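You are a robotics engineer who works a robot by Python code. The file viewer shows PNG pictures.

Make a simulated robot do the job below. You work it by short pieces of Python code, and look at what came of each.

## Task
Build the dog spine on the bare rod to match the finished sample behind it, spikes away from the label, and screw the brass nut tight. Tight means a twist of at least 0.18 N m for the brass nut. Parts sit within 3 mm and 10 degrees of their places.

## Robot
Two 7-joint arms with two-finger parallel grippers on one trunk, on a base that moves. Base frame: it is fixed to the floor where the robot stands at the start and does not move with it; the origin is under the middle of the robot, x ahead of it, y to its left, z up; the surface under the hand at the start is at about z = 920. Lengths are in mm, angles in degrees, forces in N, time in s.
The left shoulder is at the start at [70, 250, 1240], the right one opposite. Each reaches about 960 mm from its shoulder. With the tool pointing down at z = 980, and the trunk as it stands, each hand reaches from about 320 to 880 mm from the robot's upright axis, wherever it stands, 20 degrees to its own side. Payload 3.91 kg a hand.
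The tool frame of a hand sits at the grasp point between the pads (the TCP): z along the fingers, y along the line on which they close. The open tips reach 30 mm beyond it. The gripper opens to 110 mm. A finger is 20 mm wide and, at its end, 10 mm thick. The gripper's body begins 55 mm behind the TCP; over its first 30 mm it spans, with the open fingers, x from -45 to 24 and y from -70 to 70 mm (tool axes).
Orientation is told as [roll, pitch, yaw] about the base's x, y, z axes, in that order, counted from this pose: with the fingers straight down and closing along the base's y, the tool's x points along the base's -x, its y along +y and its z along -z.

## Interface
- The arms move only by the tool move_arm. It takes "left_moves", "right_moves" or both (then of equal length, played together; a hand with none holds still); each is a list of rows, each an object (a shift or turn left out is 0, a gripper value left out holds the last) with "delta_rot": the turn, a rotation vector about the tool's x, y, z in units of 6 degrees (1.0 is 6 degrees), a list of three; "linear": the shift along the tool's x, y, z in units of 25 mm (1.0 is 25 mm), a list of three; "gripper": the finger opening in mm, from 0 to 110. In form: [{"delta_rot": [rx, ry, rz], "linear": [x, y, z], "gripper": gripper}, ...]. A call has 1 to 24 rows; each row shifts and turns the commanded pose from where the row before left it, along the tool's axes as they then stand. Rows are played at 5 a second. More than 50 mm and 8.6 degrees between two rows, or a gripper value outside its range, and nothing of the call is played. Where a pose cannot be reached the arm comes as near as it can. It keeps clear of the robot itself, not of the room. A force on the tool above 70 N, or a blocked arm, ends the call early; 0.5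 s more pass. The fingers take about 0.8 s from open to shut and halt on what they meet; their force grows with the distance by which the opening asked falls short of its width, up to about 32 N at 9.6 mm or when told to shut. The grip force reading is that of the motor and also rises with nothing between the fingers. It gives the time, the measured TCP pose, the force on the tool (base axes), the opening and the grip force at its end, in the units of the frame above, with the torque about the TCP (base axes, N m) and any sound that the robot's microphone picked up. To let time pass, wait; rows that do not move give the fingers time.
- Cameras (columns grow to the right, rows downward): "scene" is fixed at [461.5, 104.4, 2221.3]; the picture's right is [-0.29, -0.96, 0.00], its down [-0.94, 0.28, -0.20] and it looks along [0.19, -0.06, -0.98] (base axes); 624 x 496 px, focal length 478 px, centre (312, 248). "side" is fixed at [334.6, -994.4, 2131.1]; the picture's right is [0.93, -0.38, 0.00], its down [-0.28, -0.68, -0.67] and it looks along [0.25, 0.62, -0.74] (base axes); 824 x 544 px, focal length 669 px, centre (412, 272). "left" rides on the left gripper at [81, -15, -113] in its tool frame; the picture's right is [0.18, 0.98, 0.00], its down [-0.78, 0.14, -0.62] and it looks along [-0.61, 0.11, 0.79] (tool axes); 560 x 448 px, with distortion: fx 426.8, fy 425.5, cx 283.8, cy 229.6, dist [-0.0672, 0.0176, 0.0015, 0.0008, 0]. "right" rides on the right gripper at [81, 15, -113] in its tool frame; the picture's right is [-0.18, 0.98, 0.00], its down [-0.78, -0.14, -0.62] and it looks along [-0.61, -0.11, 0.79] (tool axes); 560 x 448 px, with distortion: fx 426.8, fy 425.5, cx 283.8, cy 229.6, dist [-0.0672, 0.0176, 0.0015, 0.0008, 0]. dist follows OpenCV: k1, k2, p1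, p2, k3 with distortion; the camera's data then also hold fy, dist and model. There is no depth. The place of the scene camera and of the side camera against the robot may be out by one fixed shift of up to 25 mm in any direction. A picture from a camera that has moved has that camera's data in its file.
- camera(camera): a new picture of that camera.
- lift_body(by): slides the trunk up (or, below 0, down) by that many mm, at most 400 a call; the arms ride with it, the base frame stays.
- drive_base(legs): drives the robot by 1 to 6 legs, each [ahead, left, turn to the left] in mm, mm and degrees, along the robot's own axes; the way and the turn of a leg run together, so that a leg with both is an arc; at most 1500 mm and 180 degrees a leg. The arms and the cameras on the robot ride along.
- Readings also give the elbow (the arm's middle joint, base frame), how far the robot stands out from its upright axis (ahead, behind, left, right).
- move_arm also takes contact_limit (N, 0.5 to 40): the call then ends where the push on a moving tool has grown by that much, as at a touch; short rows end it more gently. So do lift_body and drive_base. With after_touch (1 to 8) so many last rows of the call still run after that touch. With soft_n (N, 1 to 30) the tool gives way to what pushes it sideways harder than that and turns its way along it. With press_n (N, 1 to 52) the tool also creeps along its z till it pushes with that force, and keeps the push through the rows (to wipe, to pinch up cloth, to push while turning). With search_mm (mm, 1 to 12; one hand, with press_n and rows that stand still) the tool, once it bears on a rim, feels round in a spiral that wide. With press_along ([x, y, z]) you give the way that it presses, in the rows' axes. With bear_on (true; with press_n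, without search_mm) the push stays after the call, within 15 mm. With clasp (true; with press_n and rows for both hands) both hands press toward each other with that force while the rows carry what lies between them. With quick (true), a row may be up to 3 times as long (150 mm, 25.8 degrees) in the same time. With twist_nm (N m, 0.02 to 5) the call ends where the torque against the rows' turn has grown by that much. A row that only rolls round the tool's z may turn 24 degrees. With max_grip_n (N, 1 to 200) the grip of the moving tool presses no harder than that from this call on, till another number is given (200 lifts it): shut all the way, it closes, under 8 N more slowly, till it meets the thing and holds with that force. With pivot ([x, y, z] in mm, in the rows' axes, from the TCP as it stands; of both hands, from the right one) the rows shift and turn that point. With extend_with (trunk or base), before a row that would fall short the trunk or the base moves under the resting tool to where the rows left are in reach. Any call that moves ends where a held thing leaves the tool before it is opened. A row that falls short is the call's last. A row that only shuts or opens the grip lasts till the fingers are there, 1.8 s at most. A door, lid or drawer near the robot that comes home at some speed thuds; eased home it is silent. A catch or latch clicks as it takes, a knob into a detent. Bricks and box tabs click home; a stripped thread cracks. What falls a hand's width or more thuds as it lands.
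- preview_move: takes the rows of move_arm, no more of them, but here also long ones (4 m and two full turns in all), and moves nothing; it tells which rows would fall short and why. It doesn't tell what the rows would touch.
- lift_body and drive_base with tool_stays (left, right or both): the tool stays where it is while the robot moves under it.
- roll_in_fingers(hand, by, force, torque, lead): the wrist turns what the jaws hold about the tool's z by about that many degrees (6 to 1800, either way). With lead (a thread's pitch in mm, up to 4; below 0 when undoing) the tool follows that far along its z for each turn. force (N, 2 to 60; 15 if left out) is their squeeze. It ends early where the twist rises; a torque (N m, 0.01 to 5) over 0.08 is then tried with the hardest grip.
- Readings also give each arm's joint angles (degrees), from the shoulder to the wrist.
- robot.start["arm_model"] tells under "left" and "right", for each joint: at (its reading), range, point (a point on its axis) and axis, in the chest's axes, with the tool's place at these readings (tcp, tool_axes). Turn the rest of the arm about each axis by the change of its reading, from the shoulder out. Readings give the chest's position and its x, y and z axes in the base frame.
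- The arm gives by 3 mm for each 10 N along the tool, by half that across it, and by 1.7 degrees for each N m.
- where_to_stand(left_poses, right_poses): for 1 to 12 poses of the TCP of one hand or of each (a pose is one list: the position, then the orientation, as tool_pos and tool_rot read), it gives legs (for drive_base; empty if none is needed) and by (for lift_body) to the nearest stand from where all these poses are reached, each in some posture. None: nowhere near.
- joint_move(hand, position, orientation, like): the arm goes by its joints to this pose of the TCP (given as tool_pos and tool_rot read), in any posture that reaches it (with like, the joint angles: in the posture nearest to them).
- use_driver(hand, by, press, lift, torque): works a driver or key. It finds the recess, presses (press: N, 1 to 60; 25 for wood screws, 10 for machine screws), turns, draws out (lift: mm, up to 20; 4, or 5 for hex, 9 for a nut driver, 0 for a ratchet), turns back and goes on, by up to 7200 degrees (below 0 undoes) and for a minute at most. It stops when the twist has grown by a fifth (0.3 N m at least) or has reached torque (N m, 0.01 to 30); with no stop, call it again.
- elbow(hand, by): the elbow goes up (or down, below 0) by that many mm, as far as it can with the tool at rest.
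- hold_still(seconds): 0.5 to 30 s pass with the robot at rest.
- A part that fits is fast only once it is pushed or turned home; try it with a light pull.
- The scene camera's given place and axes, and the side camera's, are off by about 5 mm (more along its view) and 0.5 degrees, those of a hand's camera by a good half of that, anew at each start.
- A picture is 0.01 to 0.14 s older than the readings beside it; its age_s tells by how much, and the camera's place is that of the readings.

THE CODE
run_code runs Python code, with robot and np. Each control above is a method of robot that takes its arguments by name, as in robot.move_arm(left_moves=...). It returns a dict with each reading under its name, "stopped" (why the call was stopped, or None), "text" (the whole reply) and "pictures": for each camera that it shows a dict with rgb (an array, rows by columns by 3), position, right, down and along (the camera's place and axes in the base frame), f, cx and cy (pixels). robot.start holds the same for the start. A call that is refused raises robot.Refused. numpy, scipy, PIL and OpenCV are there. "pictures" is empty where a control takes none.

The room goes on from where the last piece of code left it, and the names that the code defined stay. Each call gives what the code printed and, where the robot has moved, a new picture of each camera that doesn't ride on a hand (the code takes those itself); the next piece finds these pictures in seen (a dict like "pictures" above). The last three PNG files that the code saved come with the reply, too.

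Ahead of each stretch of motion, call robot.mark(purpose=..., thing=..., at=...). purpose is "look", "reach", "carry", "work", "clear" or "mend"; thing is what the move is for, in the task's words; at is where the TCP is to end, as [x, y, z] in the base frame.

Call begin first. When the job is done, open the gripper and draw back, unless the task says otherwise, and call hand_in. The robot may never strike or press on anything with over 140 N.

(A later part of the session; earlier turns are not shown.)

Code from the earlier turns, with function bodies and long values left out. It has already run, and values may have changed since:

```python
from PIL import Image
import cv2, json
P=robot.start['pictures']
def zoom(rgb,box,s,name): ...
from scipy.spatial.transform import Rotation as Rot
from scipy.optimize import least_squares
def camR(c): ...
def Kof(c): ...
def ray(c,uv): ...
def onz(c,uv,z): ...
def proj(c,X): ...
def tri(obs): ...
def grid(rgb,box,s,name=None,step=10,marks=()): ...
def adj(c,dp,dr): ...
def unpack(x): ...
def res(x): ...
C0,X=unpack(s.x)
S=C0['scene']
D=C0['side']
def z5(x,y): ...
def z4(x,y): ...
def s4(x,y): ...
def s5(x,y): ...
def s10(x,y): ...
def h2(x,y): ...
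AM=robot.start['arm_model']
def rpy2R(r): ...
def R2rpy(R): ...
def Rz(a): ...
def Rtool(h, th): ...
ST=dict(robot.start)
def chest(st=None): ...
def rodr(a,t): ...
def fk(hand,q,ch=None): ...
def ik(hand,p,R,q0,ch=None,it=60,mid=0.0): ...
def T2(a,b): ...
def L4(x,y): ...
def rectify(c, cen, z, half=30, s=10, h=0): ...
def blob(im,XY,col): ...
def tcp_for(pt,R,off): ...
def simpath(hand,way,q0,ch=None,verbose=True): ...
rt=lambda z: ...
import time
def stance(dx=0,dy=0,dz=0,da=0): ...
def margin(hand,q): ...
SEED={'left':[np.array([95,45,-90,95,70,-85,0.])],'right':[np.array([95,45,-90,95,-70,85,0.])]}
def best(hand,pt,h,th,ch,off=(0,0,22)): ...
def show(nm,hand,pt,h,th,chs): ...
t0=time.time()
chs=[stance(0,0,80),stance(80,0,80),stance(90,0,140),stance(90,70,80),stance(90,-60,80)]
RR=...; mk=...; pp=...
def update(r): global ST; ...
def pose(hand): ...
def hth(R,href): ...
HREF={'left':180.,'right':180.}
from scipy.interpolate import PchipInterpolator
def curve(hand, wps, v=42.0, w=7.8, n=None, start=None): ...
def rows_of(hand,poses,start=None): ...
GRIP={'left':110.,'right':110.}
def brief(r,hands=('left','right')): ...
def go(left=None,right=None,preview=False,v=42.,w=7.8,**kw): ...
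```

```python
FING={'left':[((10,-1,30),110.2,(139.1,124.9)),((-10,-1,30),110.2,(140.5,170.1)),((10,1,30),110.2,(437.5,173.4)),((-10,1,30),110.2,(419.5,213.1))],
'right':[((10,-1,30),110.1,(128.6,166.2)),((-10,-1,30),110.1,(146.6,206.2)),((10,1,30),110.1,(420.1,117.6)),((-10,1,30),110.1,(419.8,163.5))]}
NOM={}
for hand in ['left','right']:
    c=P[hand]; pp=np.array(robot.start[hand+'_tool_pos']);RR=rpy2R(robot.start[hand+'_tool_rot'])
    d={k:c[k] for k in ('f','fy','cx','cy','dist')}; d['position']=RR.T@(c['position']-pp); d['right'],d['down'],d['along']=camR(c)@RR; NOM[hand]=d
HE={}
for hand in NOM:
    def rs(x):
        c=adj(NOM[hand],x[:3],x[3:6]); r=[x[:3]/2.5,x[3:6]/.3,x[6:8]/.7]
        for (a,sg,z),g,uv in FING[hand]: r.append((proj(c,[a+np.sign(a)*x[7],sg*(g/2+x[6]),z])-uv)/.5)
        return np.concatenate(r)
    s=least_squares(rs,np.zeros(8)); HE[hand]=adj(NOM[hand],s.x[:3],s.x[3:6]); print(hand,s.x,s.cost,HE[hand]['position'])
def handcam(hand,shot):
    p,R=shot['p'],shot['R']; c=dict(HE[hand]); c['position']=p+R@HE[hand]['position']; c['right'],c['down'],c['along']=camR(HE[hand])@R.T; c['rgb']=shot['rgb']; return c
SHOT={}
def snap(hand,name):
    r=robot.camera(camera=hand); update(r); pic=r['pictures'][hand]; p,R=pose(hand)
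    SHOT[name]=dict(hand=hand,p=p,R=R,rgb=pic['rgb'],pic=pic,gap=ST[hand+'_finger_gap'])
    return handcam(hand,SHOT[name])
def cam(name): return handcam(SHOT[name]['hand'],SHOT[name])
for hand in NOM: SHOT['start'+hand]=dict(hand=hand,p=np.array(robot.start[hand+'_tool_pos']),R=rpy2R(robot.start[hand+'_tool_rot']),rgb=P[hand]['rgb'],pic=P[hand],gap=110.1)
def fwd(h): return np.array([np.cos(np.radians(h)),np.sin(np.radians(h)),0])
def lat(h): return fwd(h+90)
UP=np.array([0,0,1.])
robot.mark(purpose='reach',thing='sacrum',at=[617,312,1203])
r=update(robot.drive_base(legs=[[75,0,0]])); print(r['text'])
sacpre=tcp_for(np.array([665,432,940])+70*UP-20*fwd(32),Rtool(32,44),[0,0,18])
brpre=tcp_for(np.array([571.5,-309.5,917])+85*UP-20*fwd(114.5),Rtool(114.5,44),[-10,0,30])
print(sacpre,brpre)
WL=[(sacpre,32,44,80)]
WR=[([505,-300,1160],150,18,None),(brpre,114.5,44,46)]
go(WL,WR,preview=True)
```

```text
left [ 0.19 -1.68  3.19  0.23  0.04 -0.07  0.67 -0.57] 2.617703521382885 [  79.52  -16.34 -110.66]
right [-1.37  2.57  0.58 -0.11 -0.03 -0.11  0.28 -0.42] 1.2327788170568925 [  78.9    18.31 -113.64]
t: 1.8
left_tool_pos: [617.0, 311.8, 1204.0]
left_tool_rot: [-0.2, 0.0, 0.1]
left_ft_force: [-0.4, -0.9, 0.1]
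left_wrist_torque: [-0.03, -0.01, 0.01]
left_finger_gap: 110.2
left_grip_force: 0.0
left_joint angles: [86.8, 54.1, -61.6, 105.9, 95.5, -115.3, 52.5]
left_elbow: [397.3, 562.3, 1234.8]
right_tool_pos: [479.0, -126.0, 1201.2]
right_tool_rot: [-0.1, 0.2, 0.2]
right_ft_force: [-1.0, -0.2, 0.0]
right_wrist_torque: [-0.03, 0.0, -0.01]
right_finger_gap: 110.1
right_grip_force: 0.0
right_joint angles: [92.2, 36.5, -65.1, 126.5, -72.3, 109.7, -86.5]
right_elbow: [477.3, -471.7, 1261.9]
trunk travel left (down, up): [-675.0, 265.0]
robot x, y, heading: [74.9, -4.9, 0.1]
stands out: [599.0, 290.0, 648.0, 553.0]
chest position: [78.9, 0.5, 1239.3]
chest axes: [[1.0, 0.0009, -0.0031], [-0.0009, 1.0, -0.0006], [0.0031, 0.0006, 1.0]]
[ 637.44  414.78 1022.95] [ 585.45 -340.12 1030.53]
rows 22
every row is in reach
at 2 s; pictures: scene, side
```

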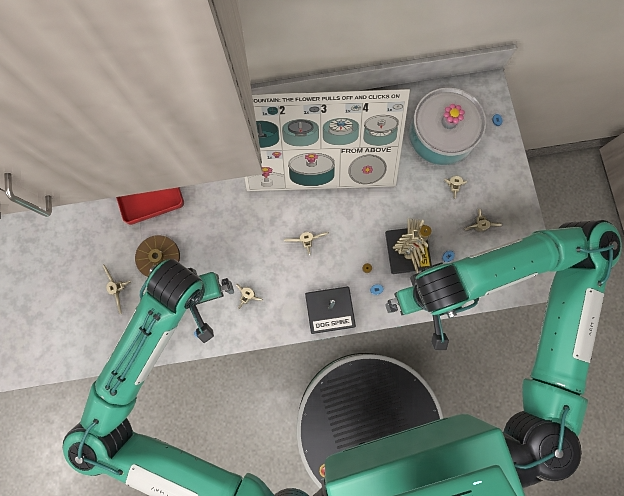

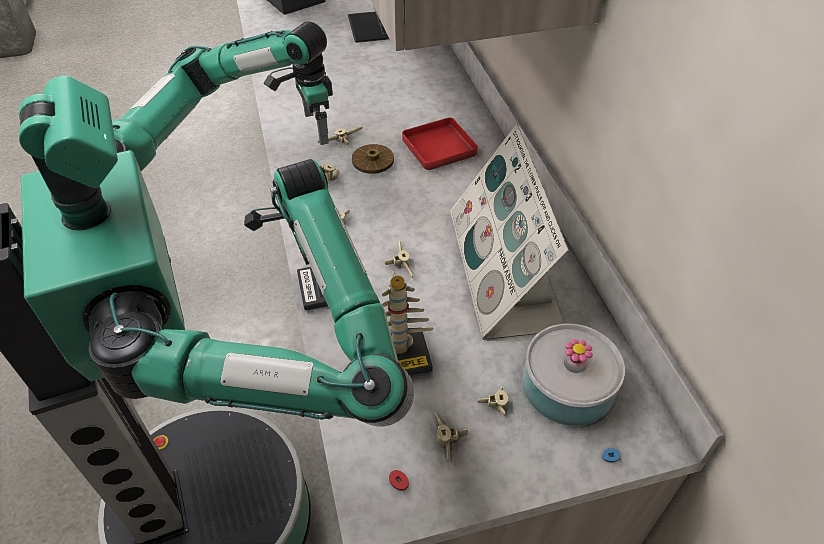

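```python
for hand in ['left','right']:
    c=snap(hand,'d'+hand); s=SHOT['d'+hand]
    print(hand,s['p'],s['R'].T@(s['pic']['position']-s['p']),np.round(camR(s['pic'])@s['R'],4).tolist())
    zoom(s['rgb'],(0,0,560,320),2,hand+'.png')
r=robot.camera(camera='left'); print(r['text']); print(r['pictures']['left']['position'])
```

```text
left [ 617.   311.8 1204. ] [  80.63  -14.76 -113.85] [[0.1777, 0.9841, -0.0014], [-0.7767, 0.1394, -0.6142], [-0.6043, 0.1103, 0.7891]]
right [ 479.  -126.  1201.2] [  81.34   14.09 -112.64] [[-0.1808, 0.9835, -0.0019], [-0.7737, -0.1434, -0.6172], [-0.6073, -0.1101, 0.7868]]
taken
[ 536.4  297.3 1317.9]
at 2 s; pictures: left.png, right.png
```

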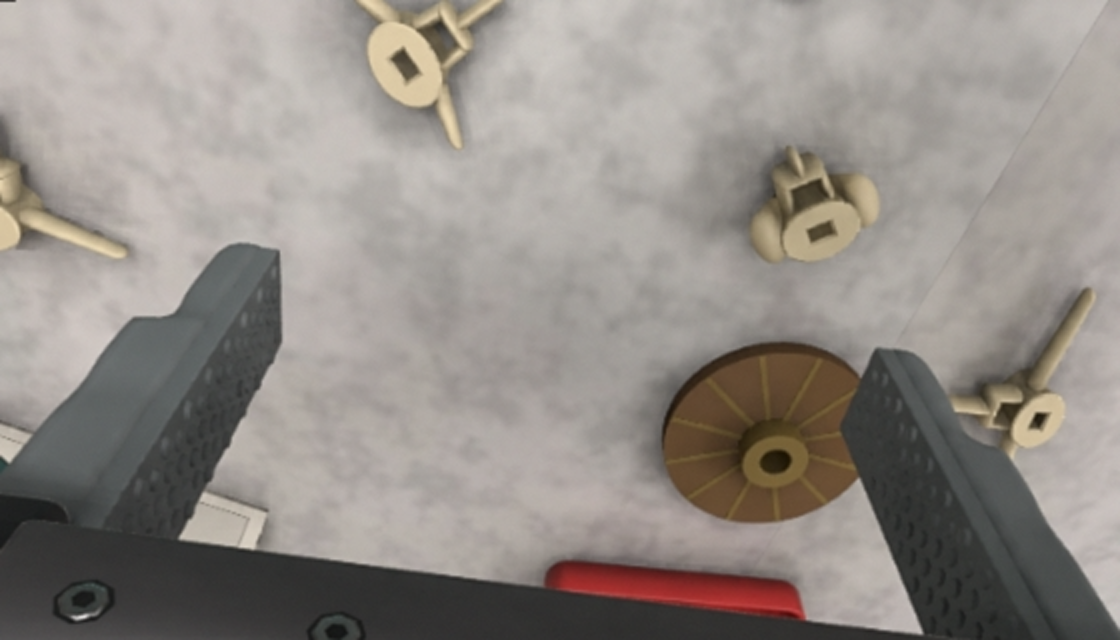

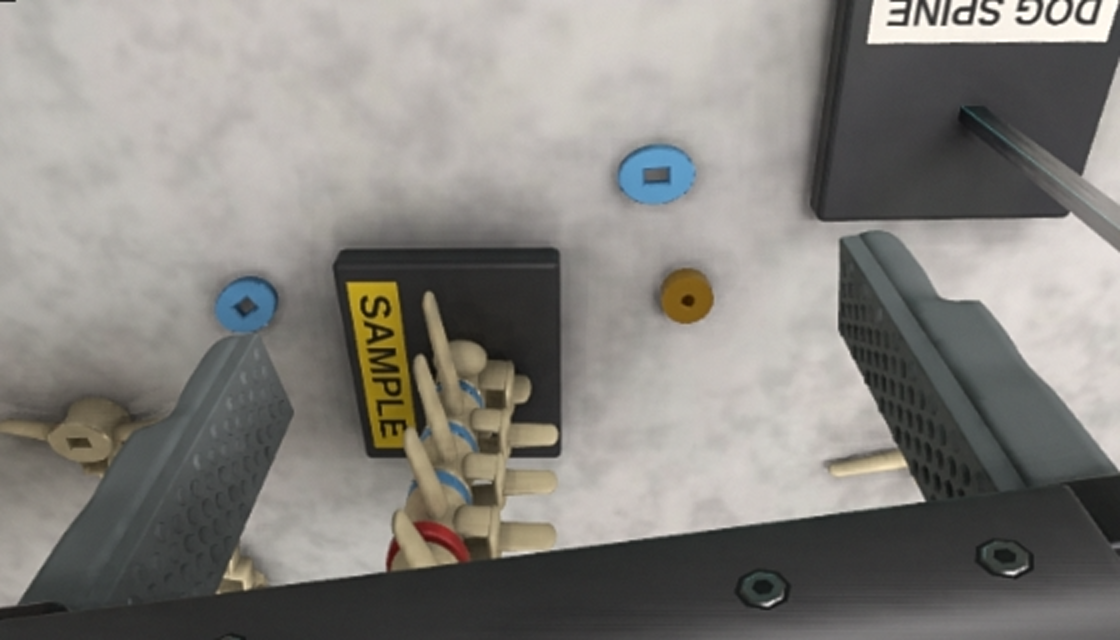

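```python
EST={}
for hand in ['left','right']:
    a,b=SHOT['start'+hand],SHOT['d'+hand]
    R=Rot.from_matrix([a['R'],b['R']]).mean().as_matrix()
    nomp=np.array([81,-15 if hand=='left' else 15,-113.])
    pa=(a['p']+a['pic']['position']-R@nomp)/2; pb=(b['p']+b['pic']['position']-R@nomp)/2
    p=(pa+[75,0,0]+pb)/2; EST[hand]=[p,R,.3,.005]; print(pa,pb)
    a['p'],a['R'],b['p'],b['R']=p-[75,0,0],R,p,R
def reading(hand): return np.array(ST[hand+'_tool_pos'],float),rpy2R(ST[hand+'_tool_rot'])
def pose(hand): return EST[hand][0].copy(),EST[hand][1].copy()
def fuse(hand,p,R,vp=.7,vr=.012):
    e=EST[hand]; k=e[2]/(e[2]+vp); e[0]=e[0]+k*(p-e[0]); e[2]*=1-k
    if R is not None:
        k=e[3]/(e[3]+vr); e[1]=Rot.from_rotvec(k*Rot.from_matrix(R@e[1].T).as_rotvec()).as_matrix()@e[1]; e[3]*=1-k
def settle(hand,pred=None,dist=0,ang=0):
    p,R=reading(hand); e=EST[hand]
    if pred is None: EST[hand]=[p,R,.7,.012]; return
    dp=p-pred[0]; dr=np.degrees(Rot.from_matrix(R@pred[1].T).as_rotvec())
    print('  ',hand,'reading-plan',dp,dr)
    if np.linalg.norm(dp)>4.5 or np.linalg.norm(dr)>1.2: EST[hand]=[p,R,.7,.012]; return
    e[0],e[1]=pred[0].copy(),pred[1].copy(); e[2]+=min(.5,(.004*dist+.01*ang)**2+.01); e[3]+=min(.02,(.0005*dist+.002*ang)**2+.0002); fuse(hand,p,R)
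LASTPIC={}
def snap(hand,name):
    pic=robot.camera(camera=hand)['pictures'][hand]
    if LASTPIC.get(hand)!=tuple(pic['position']):
        LASTPIC[hand]=tuple(pic['position'])
        fuse(hand,pic['position']-EST[hand][1]@np.array([81,-15 if hand=='left' else 15,-113.]),None)
    p,R=pose(hand); SHOT[name]=dict(hand=hand,p=p,R=R,rgb=pic['rgb'],pic=pic,gap=ST[hand+'_finger_gap'],raw=reading(hand))
    return cam(name)
def play(PS,**kw):
    N=len(next(iter(PS.values()))); rows={h:rows_of(h,x) for h,x in PS.items()}
    parts=int(np.ceil(N/24)); b=np.linspace(0,N,parts+1).astype(int)
    for i in range(parts):
        r=update(robot.move_arm(**{h+'_moves':x[b[i]:b[i+1]] for h,x in rows.items()},**kw))
        if r.get('stopped'): break
    for h,x in PS.items():
        dist=sum(np.linalg.norm(q['linear'])*25 for q in rows[h]); ang=sum(np.linalg.norm(q['delta_rot'])*6 for q in rows[h])
        settle(h,None if r.get('stopped') or 'soft_n' in kw or 'press_n' in kw else x[-1],dist,ang)
        if x[-1][2] is not None: GRIP[h]=x[-1][2]
    return r
def go(left=None,right=None,preview=False,v=42.,w=7.8,hold=0,**kw):
    W={h:x for h,x in (('left',left),('right',right)) if x}
    N=max(len(curve(h,x,v,w)) for h,x in W.items())
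    PS={h:curve(h,x,v,w,N) for h,x in W.items()}
    if preview:
        k=int(np.ceil(N/24)); print('rows',N)
        print(robot.preview_move(**{h+'_moves':rows_of(h,x[::-1][::k][::-1]) for h,x in PS.items()})['text']); return
    for h in PS: PS[h]+=[PS[h][-1]]*hold
    r=play(PS,**kw)
    for h,x in W.items(): HREF[h]=x[-1][1]
    brief(r,W); return r
robot.mark(purpose='reach',thing='sacrum',at=sacpre.tolist())
r=go(WL,WR)
for hand,n in (('left','sac1'),('right','br1')):
    c=snap(hand,n); zoom(c['rgb'],(0,0,560,320),2,hand+'.png')
```

```text
[ 542.64  311.77 1203.02] [ 617.19  311.92 1204.42]
[ 404.57 -126.14 1198.72] [ 478.82 -126.44 1201.02]
   left reading-plan [-2.24  0.82  0.45] [0.18 0.11 0.11]
   right reading-plan [-1.25  0.42  1.07] [-0.12 -0.21 -0.24]
left [ 636.24  415.22 1023.19] h,th [32.07 44.  ] roll -0.15 F [-0.9, 0.4, -0.5] T [-0.01, 0.0, 0.04] gap 80.2 0.0 q [ 104.   70. -119.  124.   39.  -76.  -82.] elb [ 291.  619. 1268.]
right [ 584.78 -339.89 1031.1 ] h,th [114.34  43.86] roll 0.10 F [-0.4, -0.4, -0.1] T [-0.01, -0.03, 0.04] gap 45.9 0.2 q [ 77.  69. -84.  98. -51.  83. -91.] elb [ 301. -615. 1205.]
   left joints allow a turn about the tool's z of: [100.0, -260.0] | right joints allow a turn about the tool's z of: [270.0, -80.0]
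at 7 s; pictures: scene, side, left.png, right.png
```

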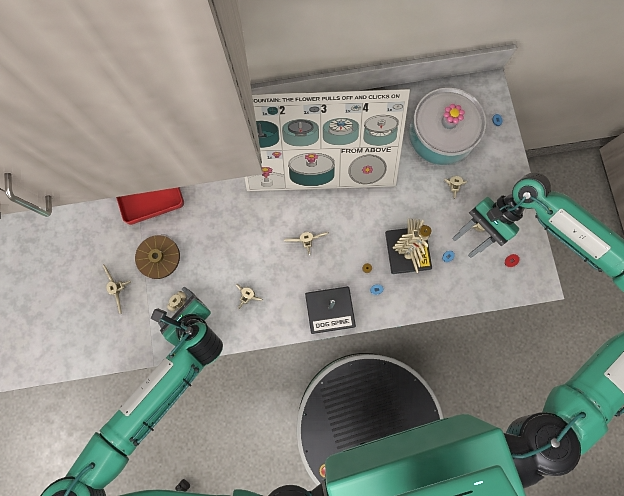

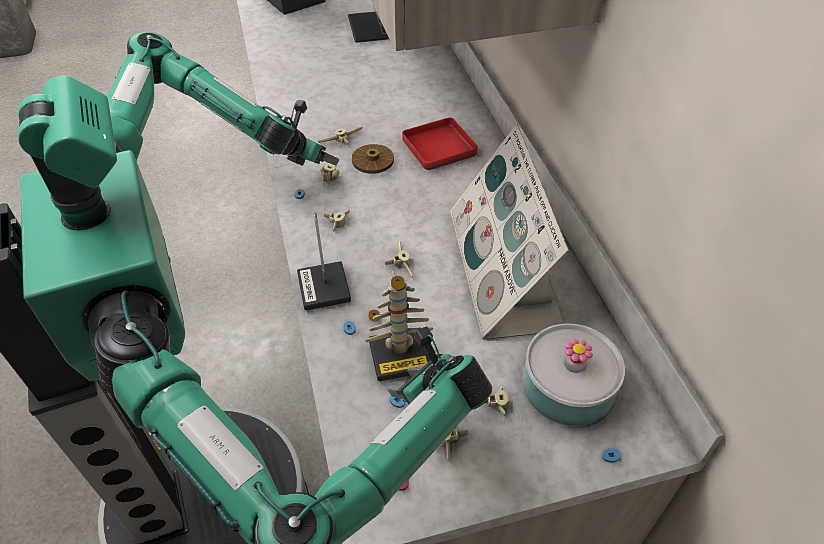

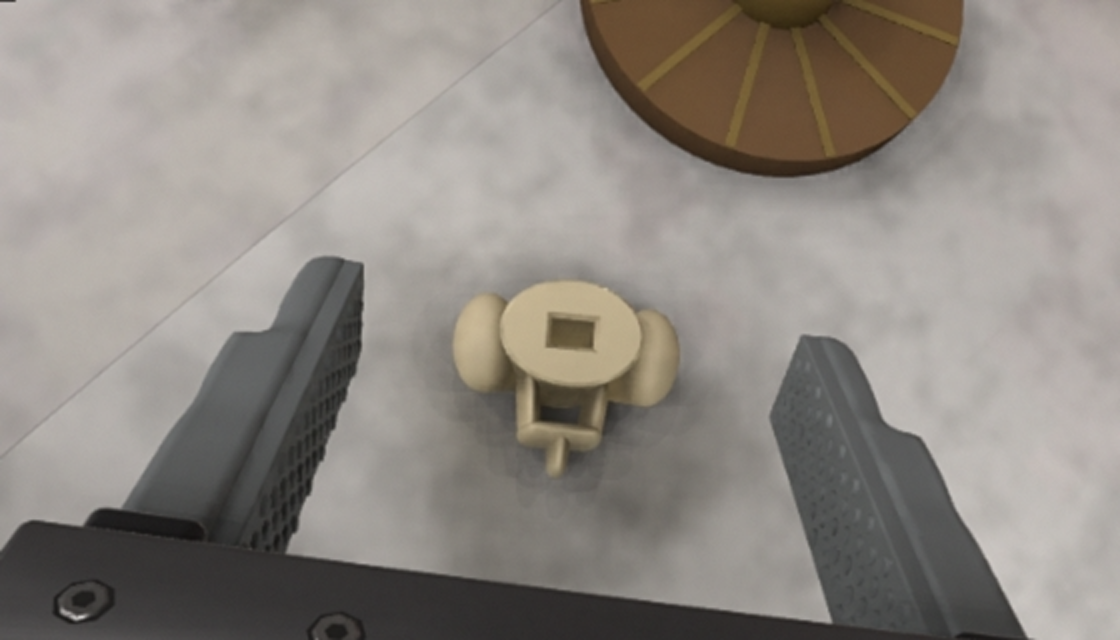

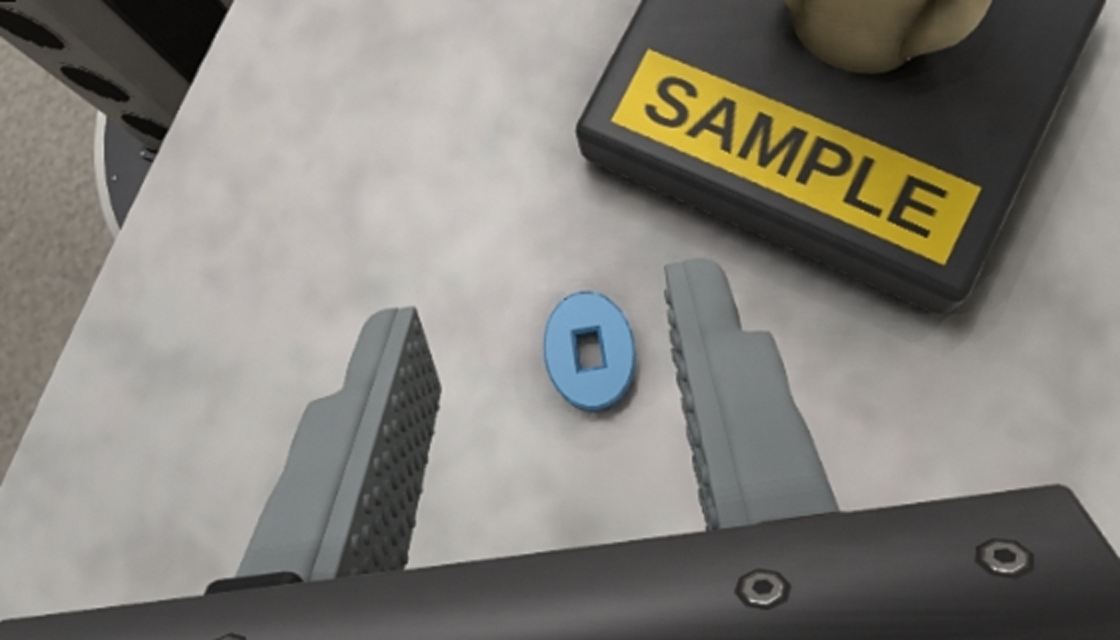

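```python
def rview(c,cen,z,h,half=30,s=12,marks=()):
    im,XY=rectify(c,cen,z,half,s,h); im=im.copy(); n=im.shape[0]
    for k in range(-int(half//10)*10,int(half)+1,10):
        X=int(round((n-1)/2+k*s))
        cv2.line(im,(X,0),(X,8),(255,255,0),1); cv2.line(im,(0,X),(8,X),(255,255,0),1)
    for m in marks:
        m=np.array(m,float).reshape(-1,np.shape(m)[-1])[:,:2]-np.array(cen[:2]); q=np.c_[(n-1)/2-m@lat(h)[:2]*s,(n-1)/2-m@fwd(h)[:2]*s]
        if len(q)==1: cv2.drawMarker(im,tuple(int(round(v)) for v in q[0]),(255,0,255),0,14,1)
        else: cv2.polylines(im,[np.round(q*16).astype(np.int32)],False,(255,0,255),1,cv2.LINE_AA,4)
    return im
def save(name,*ims): Image.fromarray(np.hstack(ims)).save(name)
save('a.png',*[rview(cam(n),[665,432],954,32,40,7,[[665,432]]) for n in ('sac1','dleft','startleft')])
save('b.png',*[rview(cam(n),[571.5,-309.5],922,114.5,25,12,[[571.5,-309.5]]) for n in ('br1','dright')])
def fingview(n):
    s=SHOT[n]; c=HE[s['hand']]
    mk=[proj(c,np.array([(10,sg*s['gap']/2,0),(10,sg*s['gap']/2,30),(-10,sg*s['gap']/2,30),(-10,sg*s['gap']/2,0)])) for sg in (-1,1)]
    print([(int(m[1][0])-25,int(m[1][1])-15) for m in mk])
    return [grid(s['rgb'],(int(m[1][0])-25,int(m[1][1])-15,int(m[1][0])+25,int(m[1][1])+65),7,None,10,[m]) for m in mk]
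save('c.png',*fingview('sac1'),*fingview('br1'))
```

```text
[(158, 115), (374, 150)]
[(183, 136), (305, 115)]
at 7 s; pictures: a.png, b.png, c.png
```

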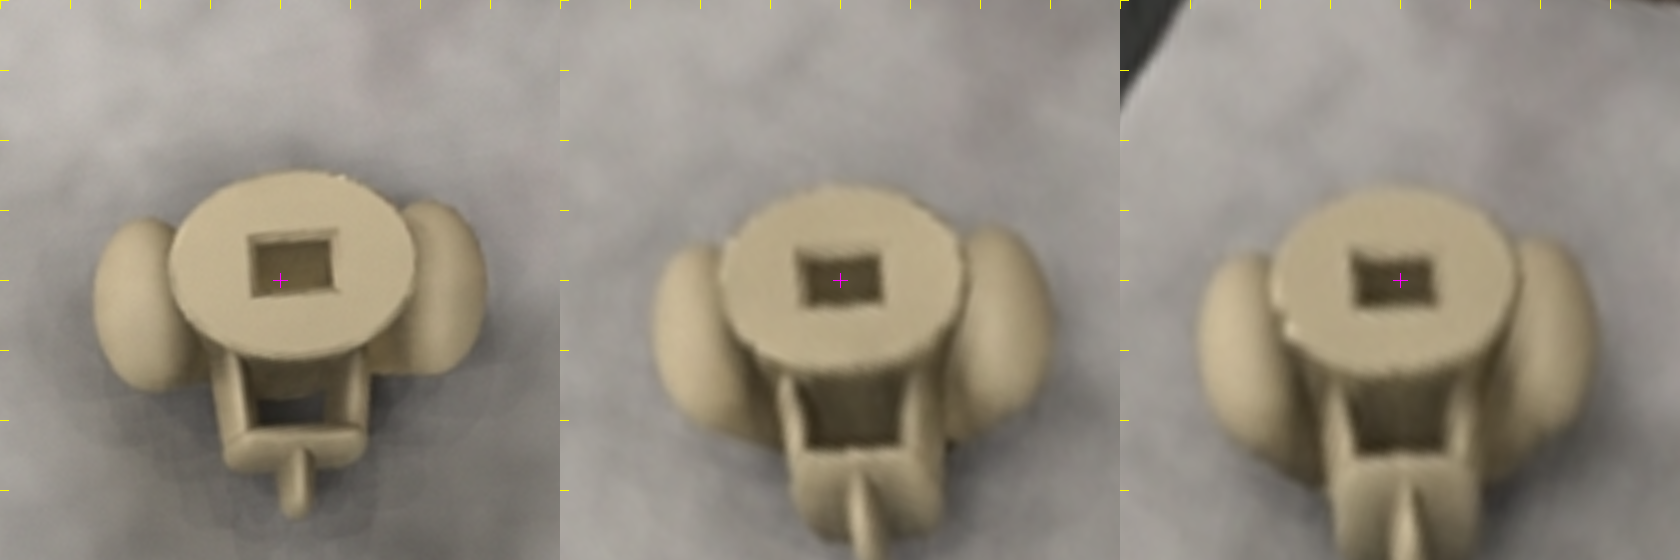

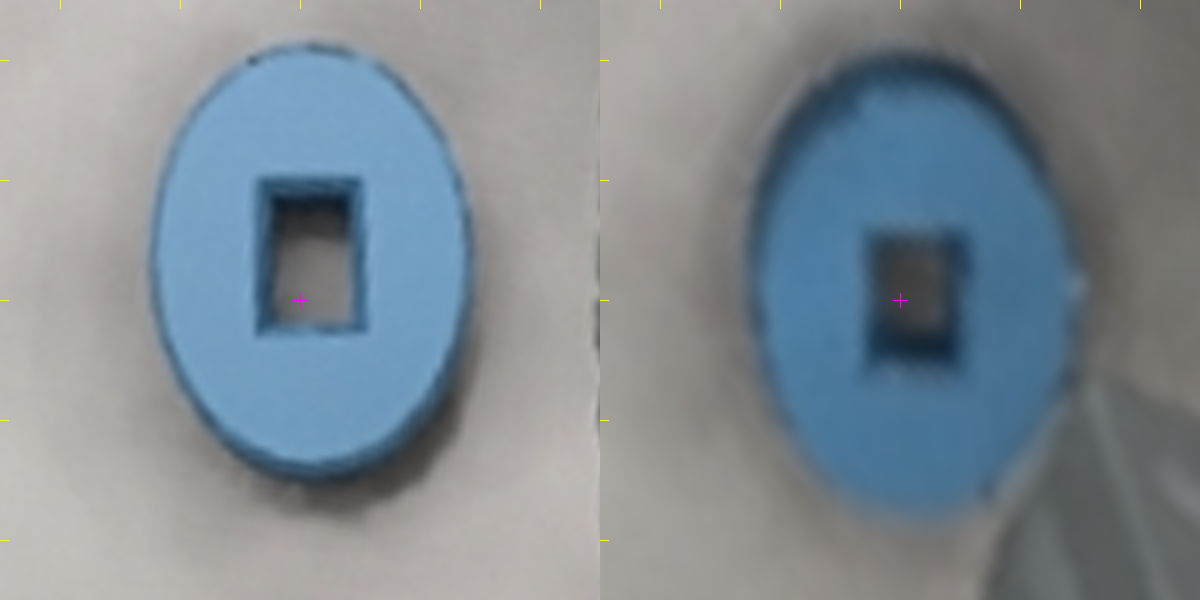

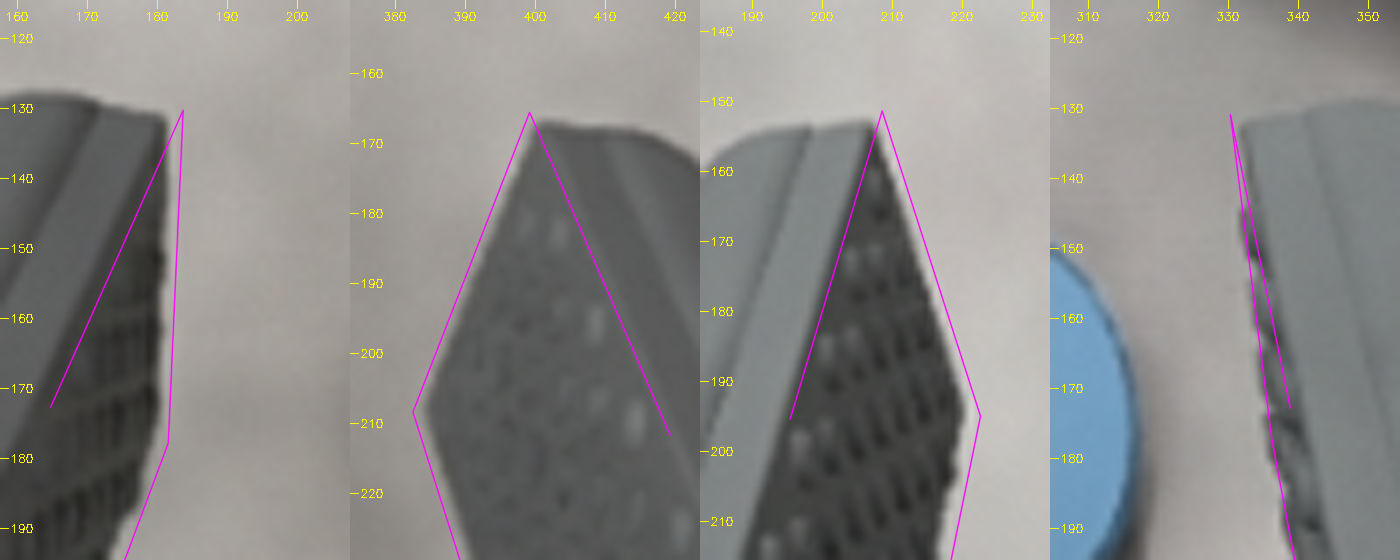

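```python
from scipy.ndimage import map_coordinates, gaussian_filter
def model(A=17.5,B=13.15,a=6.5,b=4.5,ell=True,hole=True):
    # part frame: x along the minor axis, y along the major axis
    pts=[];nr=[]
    if ell:
        t=np.linspace(0,2*np.pi,72,endpoint=False); pts+=list(np.c_[B*np.cos(t),A*np.sin(t)]); n=np.c_[np.cos(t)/B,np.sin(t)/A]; nr+=list(n/np.linalg.norm(n,axis=1,keepdims=True))
    if hole:
        for sg in (-1,1):
            for y in np.linspace(-a+1,a-1,10): pts.append([sg*b,y]); nr.append([-sg,0])
            for x in np.linspace(-b+1,b-1,8): pts.append([x,sg*a]); nr.append([0,-sg])
    return np.c_[pts,np.zeros(len(pts))],np.c_[nr,np.zeros(len(nr))]
def fitpart(cs,cen,yaw,A=17.5,B=13.15,freez=False,freesize=False,rng=(5,3,1.5,1.5),chan=None,verbose=True):
    # yaw: heading of the minor axis
    cs=cs if isinstance(cs,list) else [cs]
    x=np.r_[cen,yaw,A,B,6.5,4.5]; x00=x.copy(); sig=np.array([20,20,10 if freez else .001,20,*([2 if freesize else .001]*2),.15,.15])
    G=[]
    for c in cs:
        f=c['rgb'].astype(float); G.append(gaussian_filter(f@np.array(chan or [.4,.4,.2]),.5))
    for r_ in rng:
        M,Nn=model(*x[4:8]); R=Rz(x[3]); obs=[]
        for c,g in zip(cs,G):
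            uv=proj(c,M@R.T+x[:3]); n=proj(c,(M+.1*Nn)@R.T+x[:3])-uv; n/=np.linalg.norm(n,axis=1,keepdims=True)
            t=np.arange(-r_-.5,r_+.51,.1); q=uv[:,None]+t[None,:,None]*n[:,None]
            v=map_coordinates(g,[q[...,1],q[...,0]],order=3); d=-(v[:,10:]-v[:,:-10]); k=np.argmax(d,1); w=np.clip(d.max(1)/12,0,1)
            w[(k==0)|(k==d.shape[1]-1)]*=.1
            obs.append((uv+t[5:-5][k][:,None]*n,n,w))
        def rs(y):
            M,_=model(*y[4:8]); X=M@Rz(y[3]).T+y[:3]
            return np.concatenate([((proj(c,X)-o)*n).sum(1)*w for c,(o,n,w) in zip(cs,obs)])
        s=least_squares(lambda y:np.r_[(lambda e:np.sign(e)*np.sqrt(np.log1p((e/.4)**2)+1e-12))(rs(y)),(y-x00)/sig],x); x=s.x
    if verbose: print('fit',x,'median resid %.2f'%np.median(np.abs(rs(x))))
    return x
def outline(x):
    t=np.linspace(0,2*np.pi,73); R=Rz(x[3]); e=np.c_[x[5]*np.cos(t),x[4]*np.sin(t),0*t]@R.T+x[:3]
    h=np.array([[1,1,0],[1,-1,0],[-1,-1,0],[-1,1,0],[1,1,0.]])*[x[7],x[6],0]@R.T+x[:3]; return [e,h]
c0=np.array([665,432,954.])+2.2*fwd(32)-1.8*lat(32)
xs=fitpart(cam('sac1'),c0,35.4,freesize=True)
for n in ('dleft','startleft'): fitpart(cam(n),[665,432,954],35.4,freesize=True,rng=(2,1.5,1))
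xs2=fitpart([cam(n) for n in ('sac1','dleft','startleft')],c0,35.4,freesize=True,freez=True,rng=(3,2,1.5,1))
c1=np.array([571.5,-309.5,922])+3.6*fwd(114.5)-1*lat(114.5)
xb=fitpart(cam('br1'),c1,25.5,freesize=True,rng=(2,1.5,1),chan=[0,.3,.7])
xb0=fitpart(cam('dright'),[572,-309.5,922],25.5,freesize=True,rng=(2,1.5,1),chan=[0,.3,.7])
print(tri([(cam('br1'),proj(cam('br1'),xb[:3])),(cam('dright'),proj(cam('dright'),xb0[:3]))]))
save('a.png',rview(cam('sac1'),xs,954,xs[3],35,10,outline(xs)),rview(cam('br1'),xb,922,xb[3]+90,35,10,outline(xb)))
```

```text
fit [667.62 431.65 954.    35.1   17.6   13.46   6.05   4.26] median resid 0.18
fit [665.04 431.96 954.    35.23  17.35  13.3    6.19   4.09] median resid 0.21
fit [664.17 432.71 954.    41.05  17.66  13.8    6.22   4.23] median resid 0.24
fit [668.78 431.96 949.75  35.15  17.95  13.73   6.12   4.36] median resid 0.11
fit [ 570.86 -305.88  922.     25.23   17.05   12.72    6.55    4.57] median resid 0.10
fit [ 572.52 -308.65  922.     25.44   17.4    12.65    6.23    4.28] median resid 0.20
(array([ 571.21, -306.71,  925.45]), [0.46943899879145023, 0.2819494216382833])
at 7 s; pictures: a.png
```

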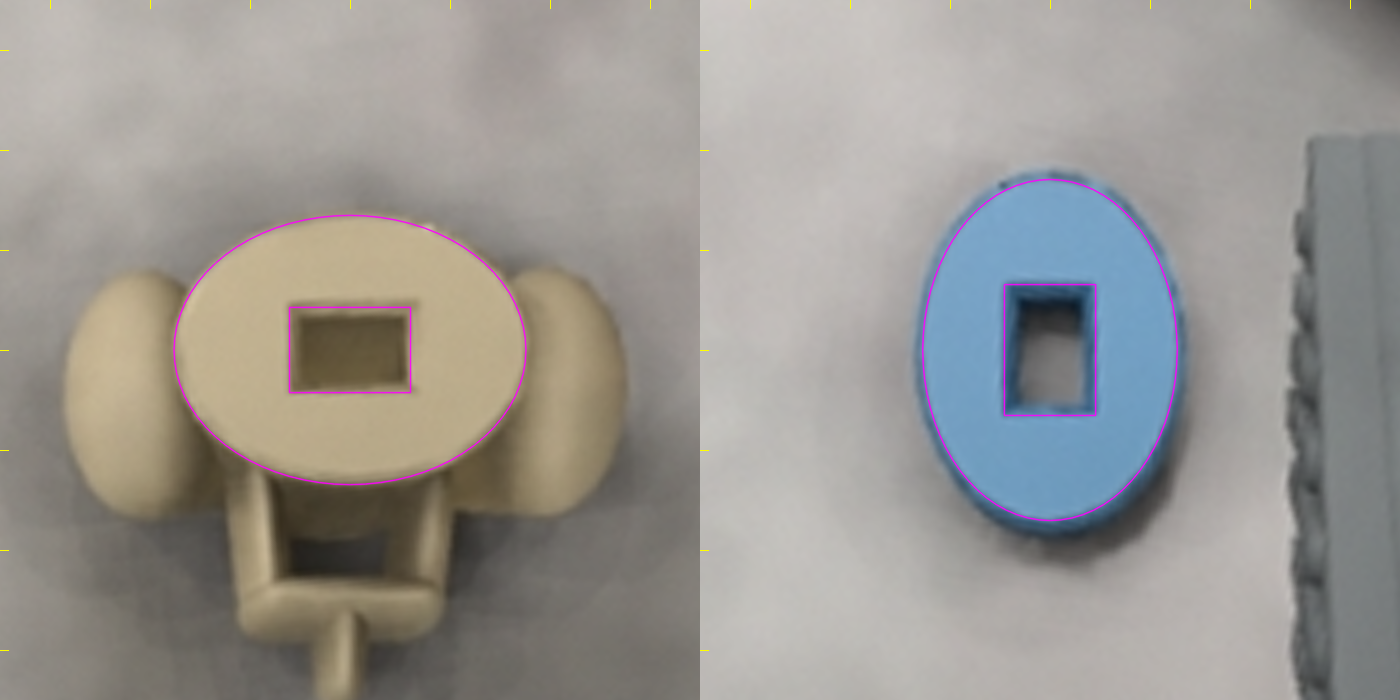

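```python
hS=35.15
gp=np.array([668.2,431.8,939.5])-1.7*fwd(hS)
tg=tcp_for(gp,Rtool(hS,44),[0,0,18])
robot.mark(purpose='reach',thing='sacrum',at=tg.tolist())
r=go([(tg+25*UP-2*fwd(hS),hS,44,74),(tg,hS,44,72)],v=22)
c=snap('left','sac2'); zoom(c['rgb'],(0,0,560,320),2,'left.png')
x2=fitpart(c,[668.2,431.8,952],hS,freesize=True,rng=(6,3,1.5,1))
x12=fitpart([cam('sac1'),c],x2[:3],hS,freesize=True,freez=True,rng=(4,2,1.5,1))
x1=fitpart(cam('sac1'),[668.2,431.8,952],hS,freesize=True,rng=(3,1.5,1))
save('a.png',rview(c,x2,952,hS,40,10,outline(x2)))
```

```text
left reading-plan [-0.79 -0.22 -0.55] [-0.06 -0.04 -0.32]
left [656.32 423.55 952.26] h,th [35. 44.] roll 0.03 F [0.6, 0.4, 0.3] T [-0.01, -0.01, 0.0] gap 71.9 0.0 q [  97.   65. -123.  117.   32.  -71.  -73.] elb [ 328.  604. 1250.]
   left joints allow a turn about the tool's z of: [110.0, -260.0]
fit [667.98 431.71 952.    31.6   18.06  13.6    6.49   4.5 ] median resid 0.01
fit [671.76 432.68 938.95  35.25  18.87  14.44   6.37   4.49] median resid 0.05
fit [668.17 431.79 952.    35.08  17.75  13.6    6.09   4.33] median resid 0.13
at 9 s; pictures: scene, side, left.png, a.png
```

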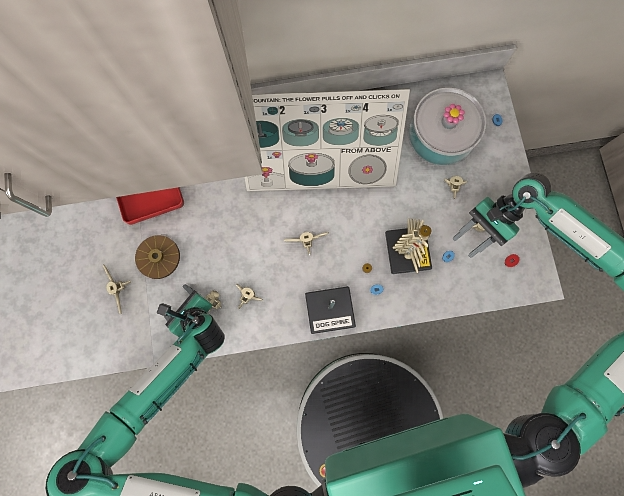

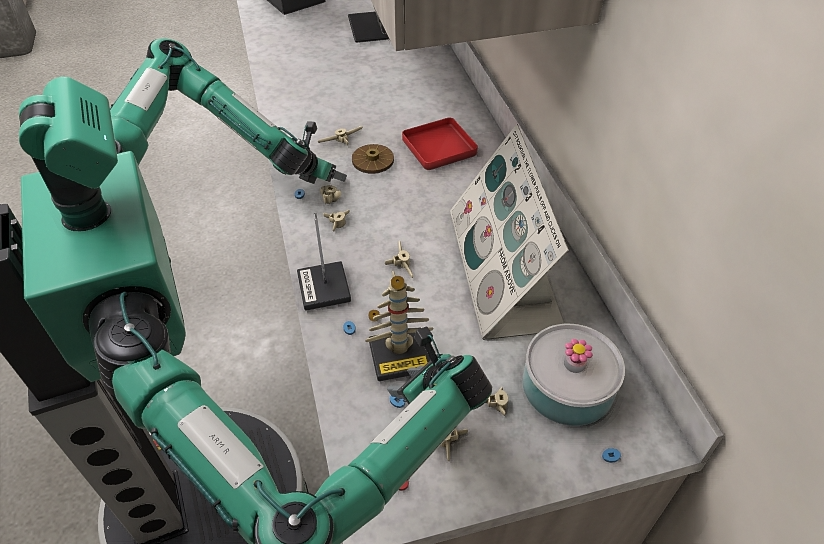

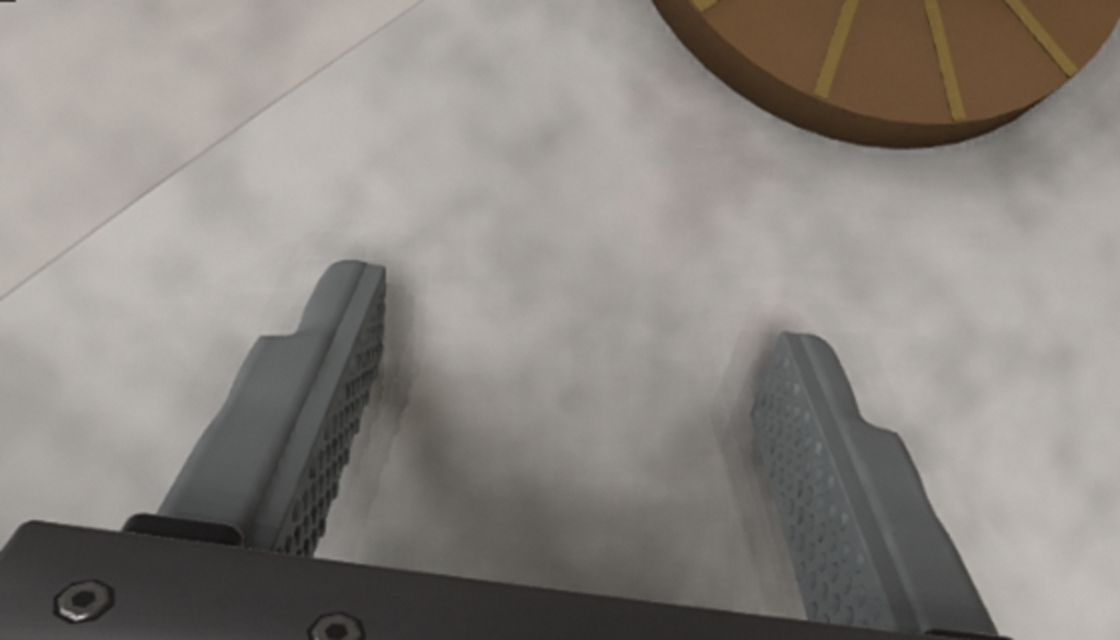

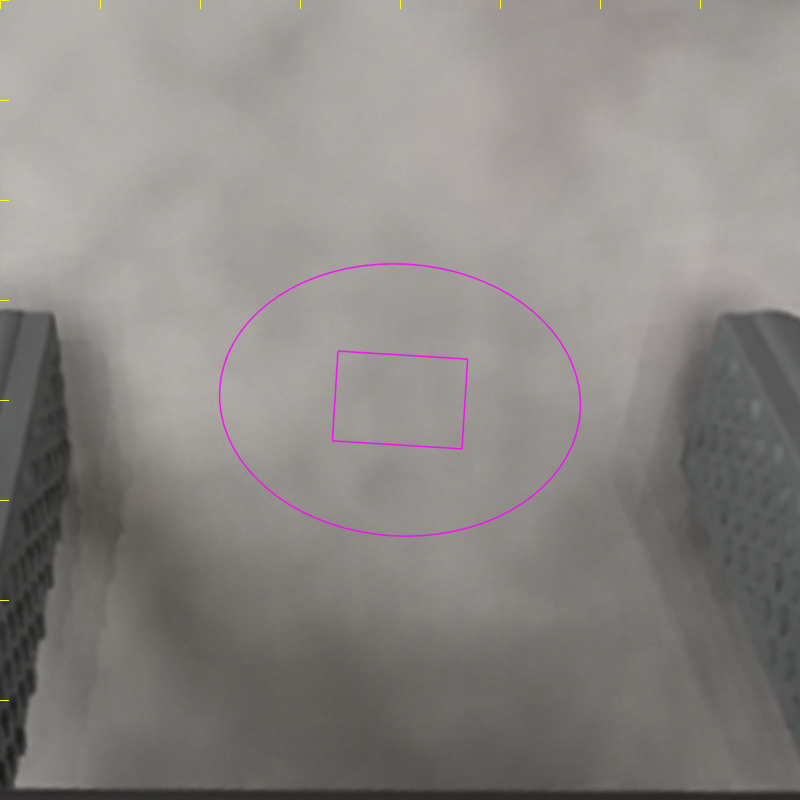

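```python
print(r['text'])
def fixed(name,pic=None):
    c=dict(C0[name]); c['rgb']=(pic or seen[name])['rgb']; return c
Sc,Dc=fixed('scene'),fixed('side')
grid(Sc['rgb'],(150,260,270,340),9,'a.png')
grid(Dc['rgb'],(290,150,370,240),10,'b.png')
```

```text
t: 9.1
left_tool_pos: [655.8, 423.4, 951.9]
left_tool_rot: [0.1, 44.0, -145.1]
left_ft_force: [0.6, 0.4, 0.3]
left_wrist_torque: [-0.01, -0.01, 0.0]
left_finger_gap: 71.9
left_grip_force: 0.0
left_joint angles: [96.7, 64.8, -122.7, 117.1, 32.5, -71.4, -72.8]
left_elbow: [327.6, 604.0, 1250.5]
right_tool_pos: [584.3, -339.8, 1031.5]
right_tool_rot: [0.2, 43.8, -65.6]
right_ft_force: [0.1, 0.5, 0.2]
right_wrist_torque: [0.03, 0.02, 0.03]
right_finger_gap: 45.9
right_grip_force: 0.0
right_joint angles: [79.4, 69.5, -86.5, 97.7, -50.5, 82.7, -91.3]
right_elbow: [300.7, -615.2, 1212.2]
left joints allow a turn about the tool's z of: [110.0, -260.0]
trunk travel left (down, up): [-675.0, 265.0]
robot x, y, heading: [74.8, -4.9, 0.1]
stands out: [630.0, 290.0, 687.0, 689.0]
chest position: [78.5, 0.4, 1238.4]
chest axes: [[1.0, 0.0009, -0.0032], [-0.0009, 1.0, 0.0002], [0.0032, -0.0001, 1.0]]
at 9 s; pictures: a.png, b.png
```

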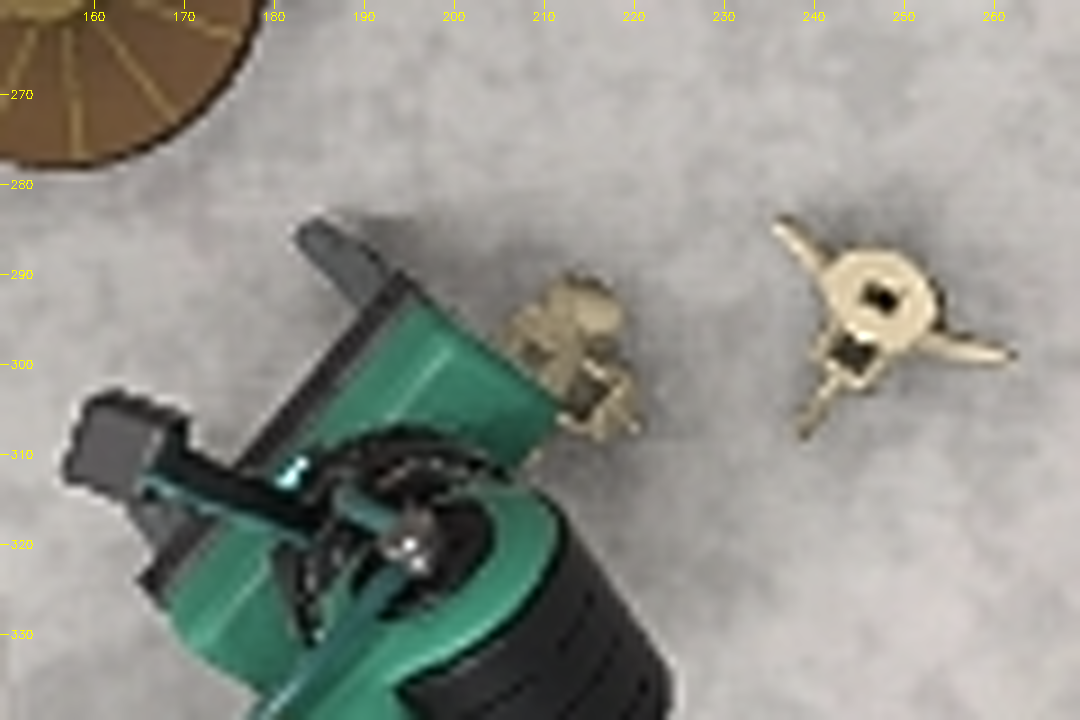

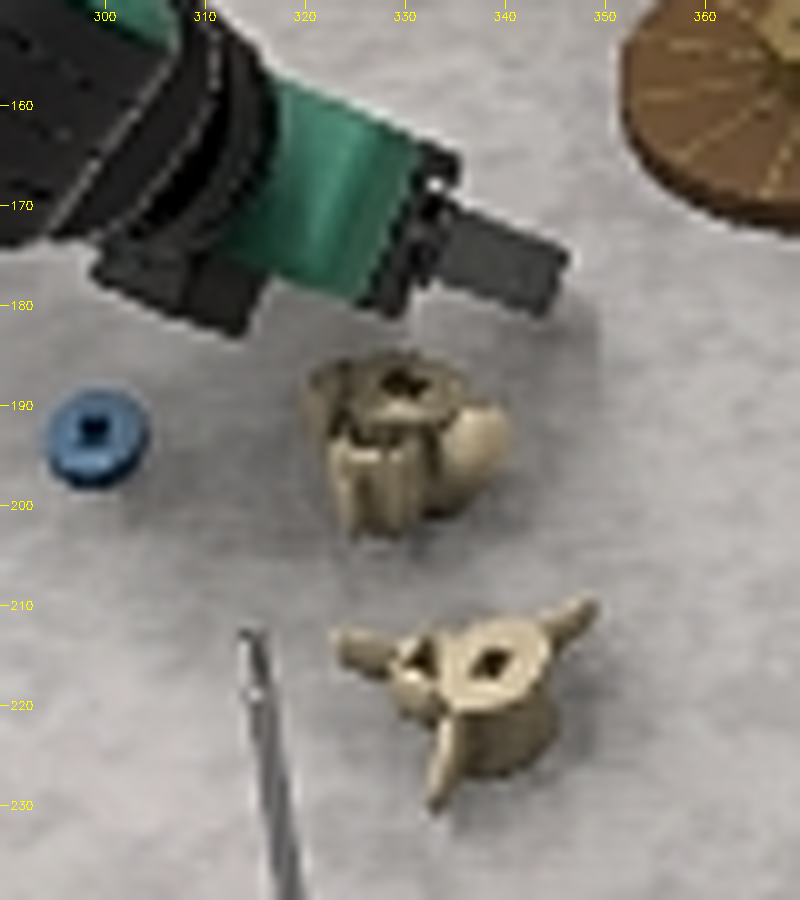

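```python
Xs,e=tri([(Sc,np.array([208.9,298.4])),(Dc,np.array([330,187.9]))]); sp=onz(Sc,(220.3,307.5),945); print(Xs,e,sp)
d=Xs-sp; hS=np.degrees(np.arctan2(d[1],d[0])); print(hS)
Xs=Xs+[2,0,0]
pre=tcp_for(np.r_[Xs[:2],940]+58*UP-12*fwd(hS),Rtool(hS,44),[0,0,18])
p,_=pose('left')
robot.mark(purpose='mend',thing='sacrum',at=pre.tolist())
r=go([(p+50*UP,35.15,44,80),(pre,hS,44,80)],v=30)
c=snap('left','sac3'); zoom(c['rgb'],(0,0,560,320),2,'left.png')
save('a.png',rview(c,Xs,952,hS,40,10,[Xs]))
```

```text
[641.77 343.87 953.96] [0.5524585771339382, 0.5491578214611053] [612.43 322.34 945.  ]
36.27249568260259
   left reading-plan [-0.12 -0.67  0.85] [-0.06 -0.04  0.16]
left [ 623.97  329.08 1011.32] h,th [36.35 44.  ] roll 0.04 F [0.0, 0.2, -0.3] T [0.0, 0.0, 0.04] gap 80.2 0.0 q [ 100.   56. -118.  127.   40.  -88.  -65.] elb [ 377.  574. 1275.]
   left joints allow a turn about the tool's z of: [120.0, -340.0]
at 11 s; pictures: scene, side, left.png, a.png
```

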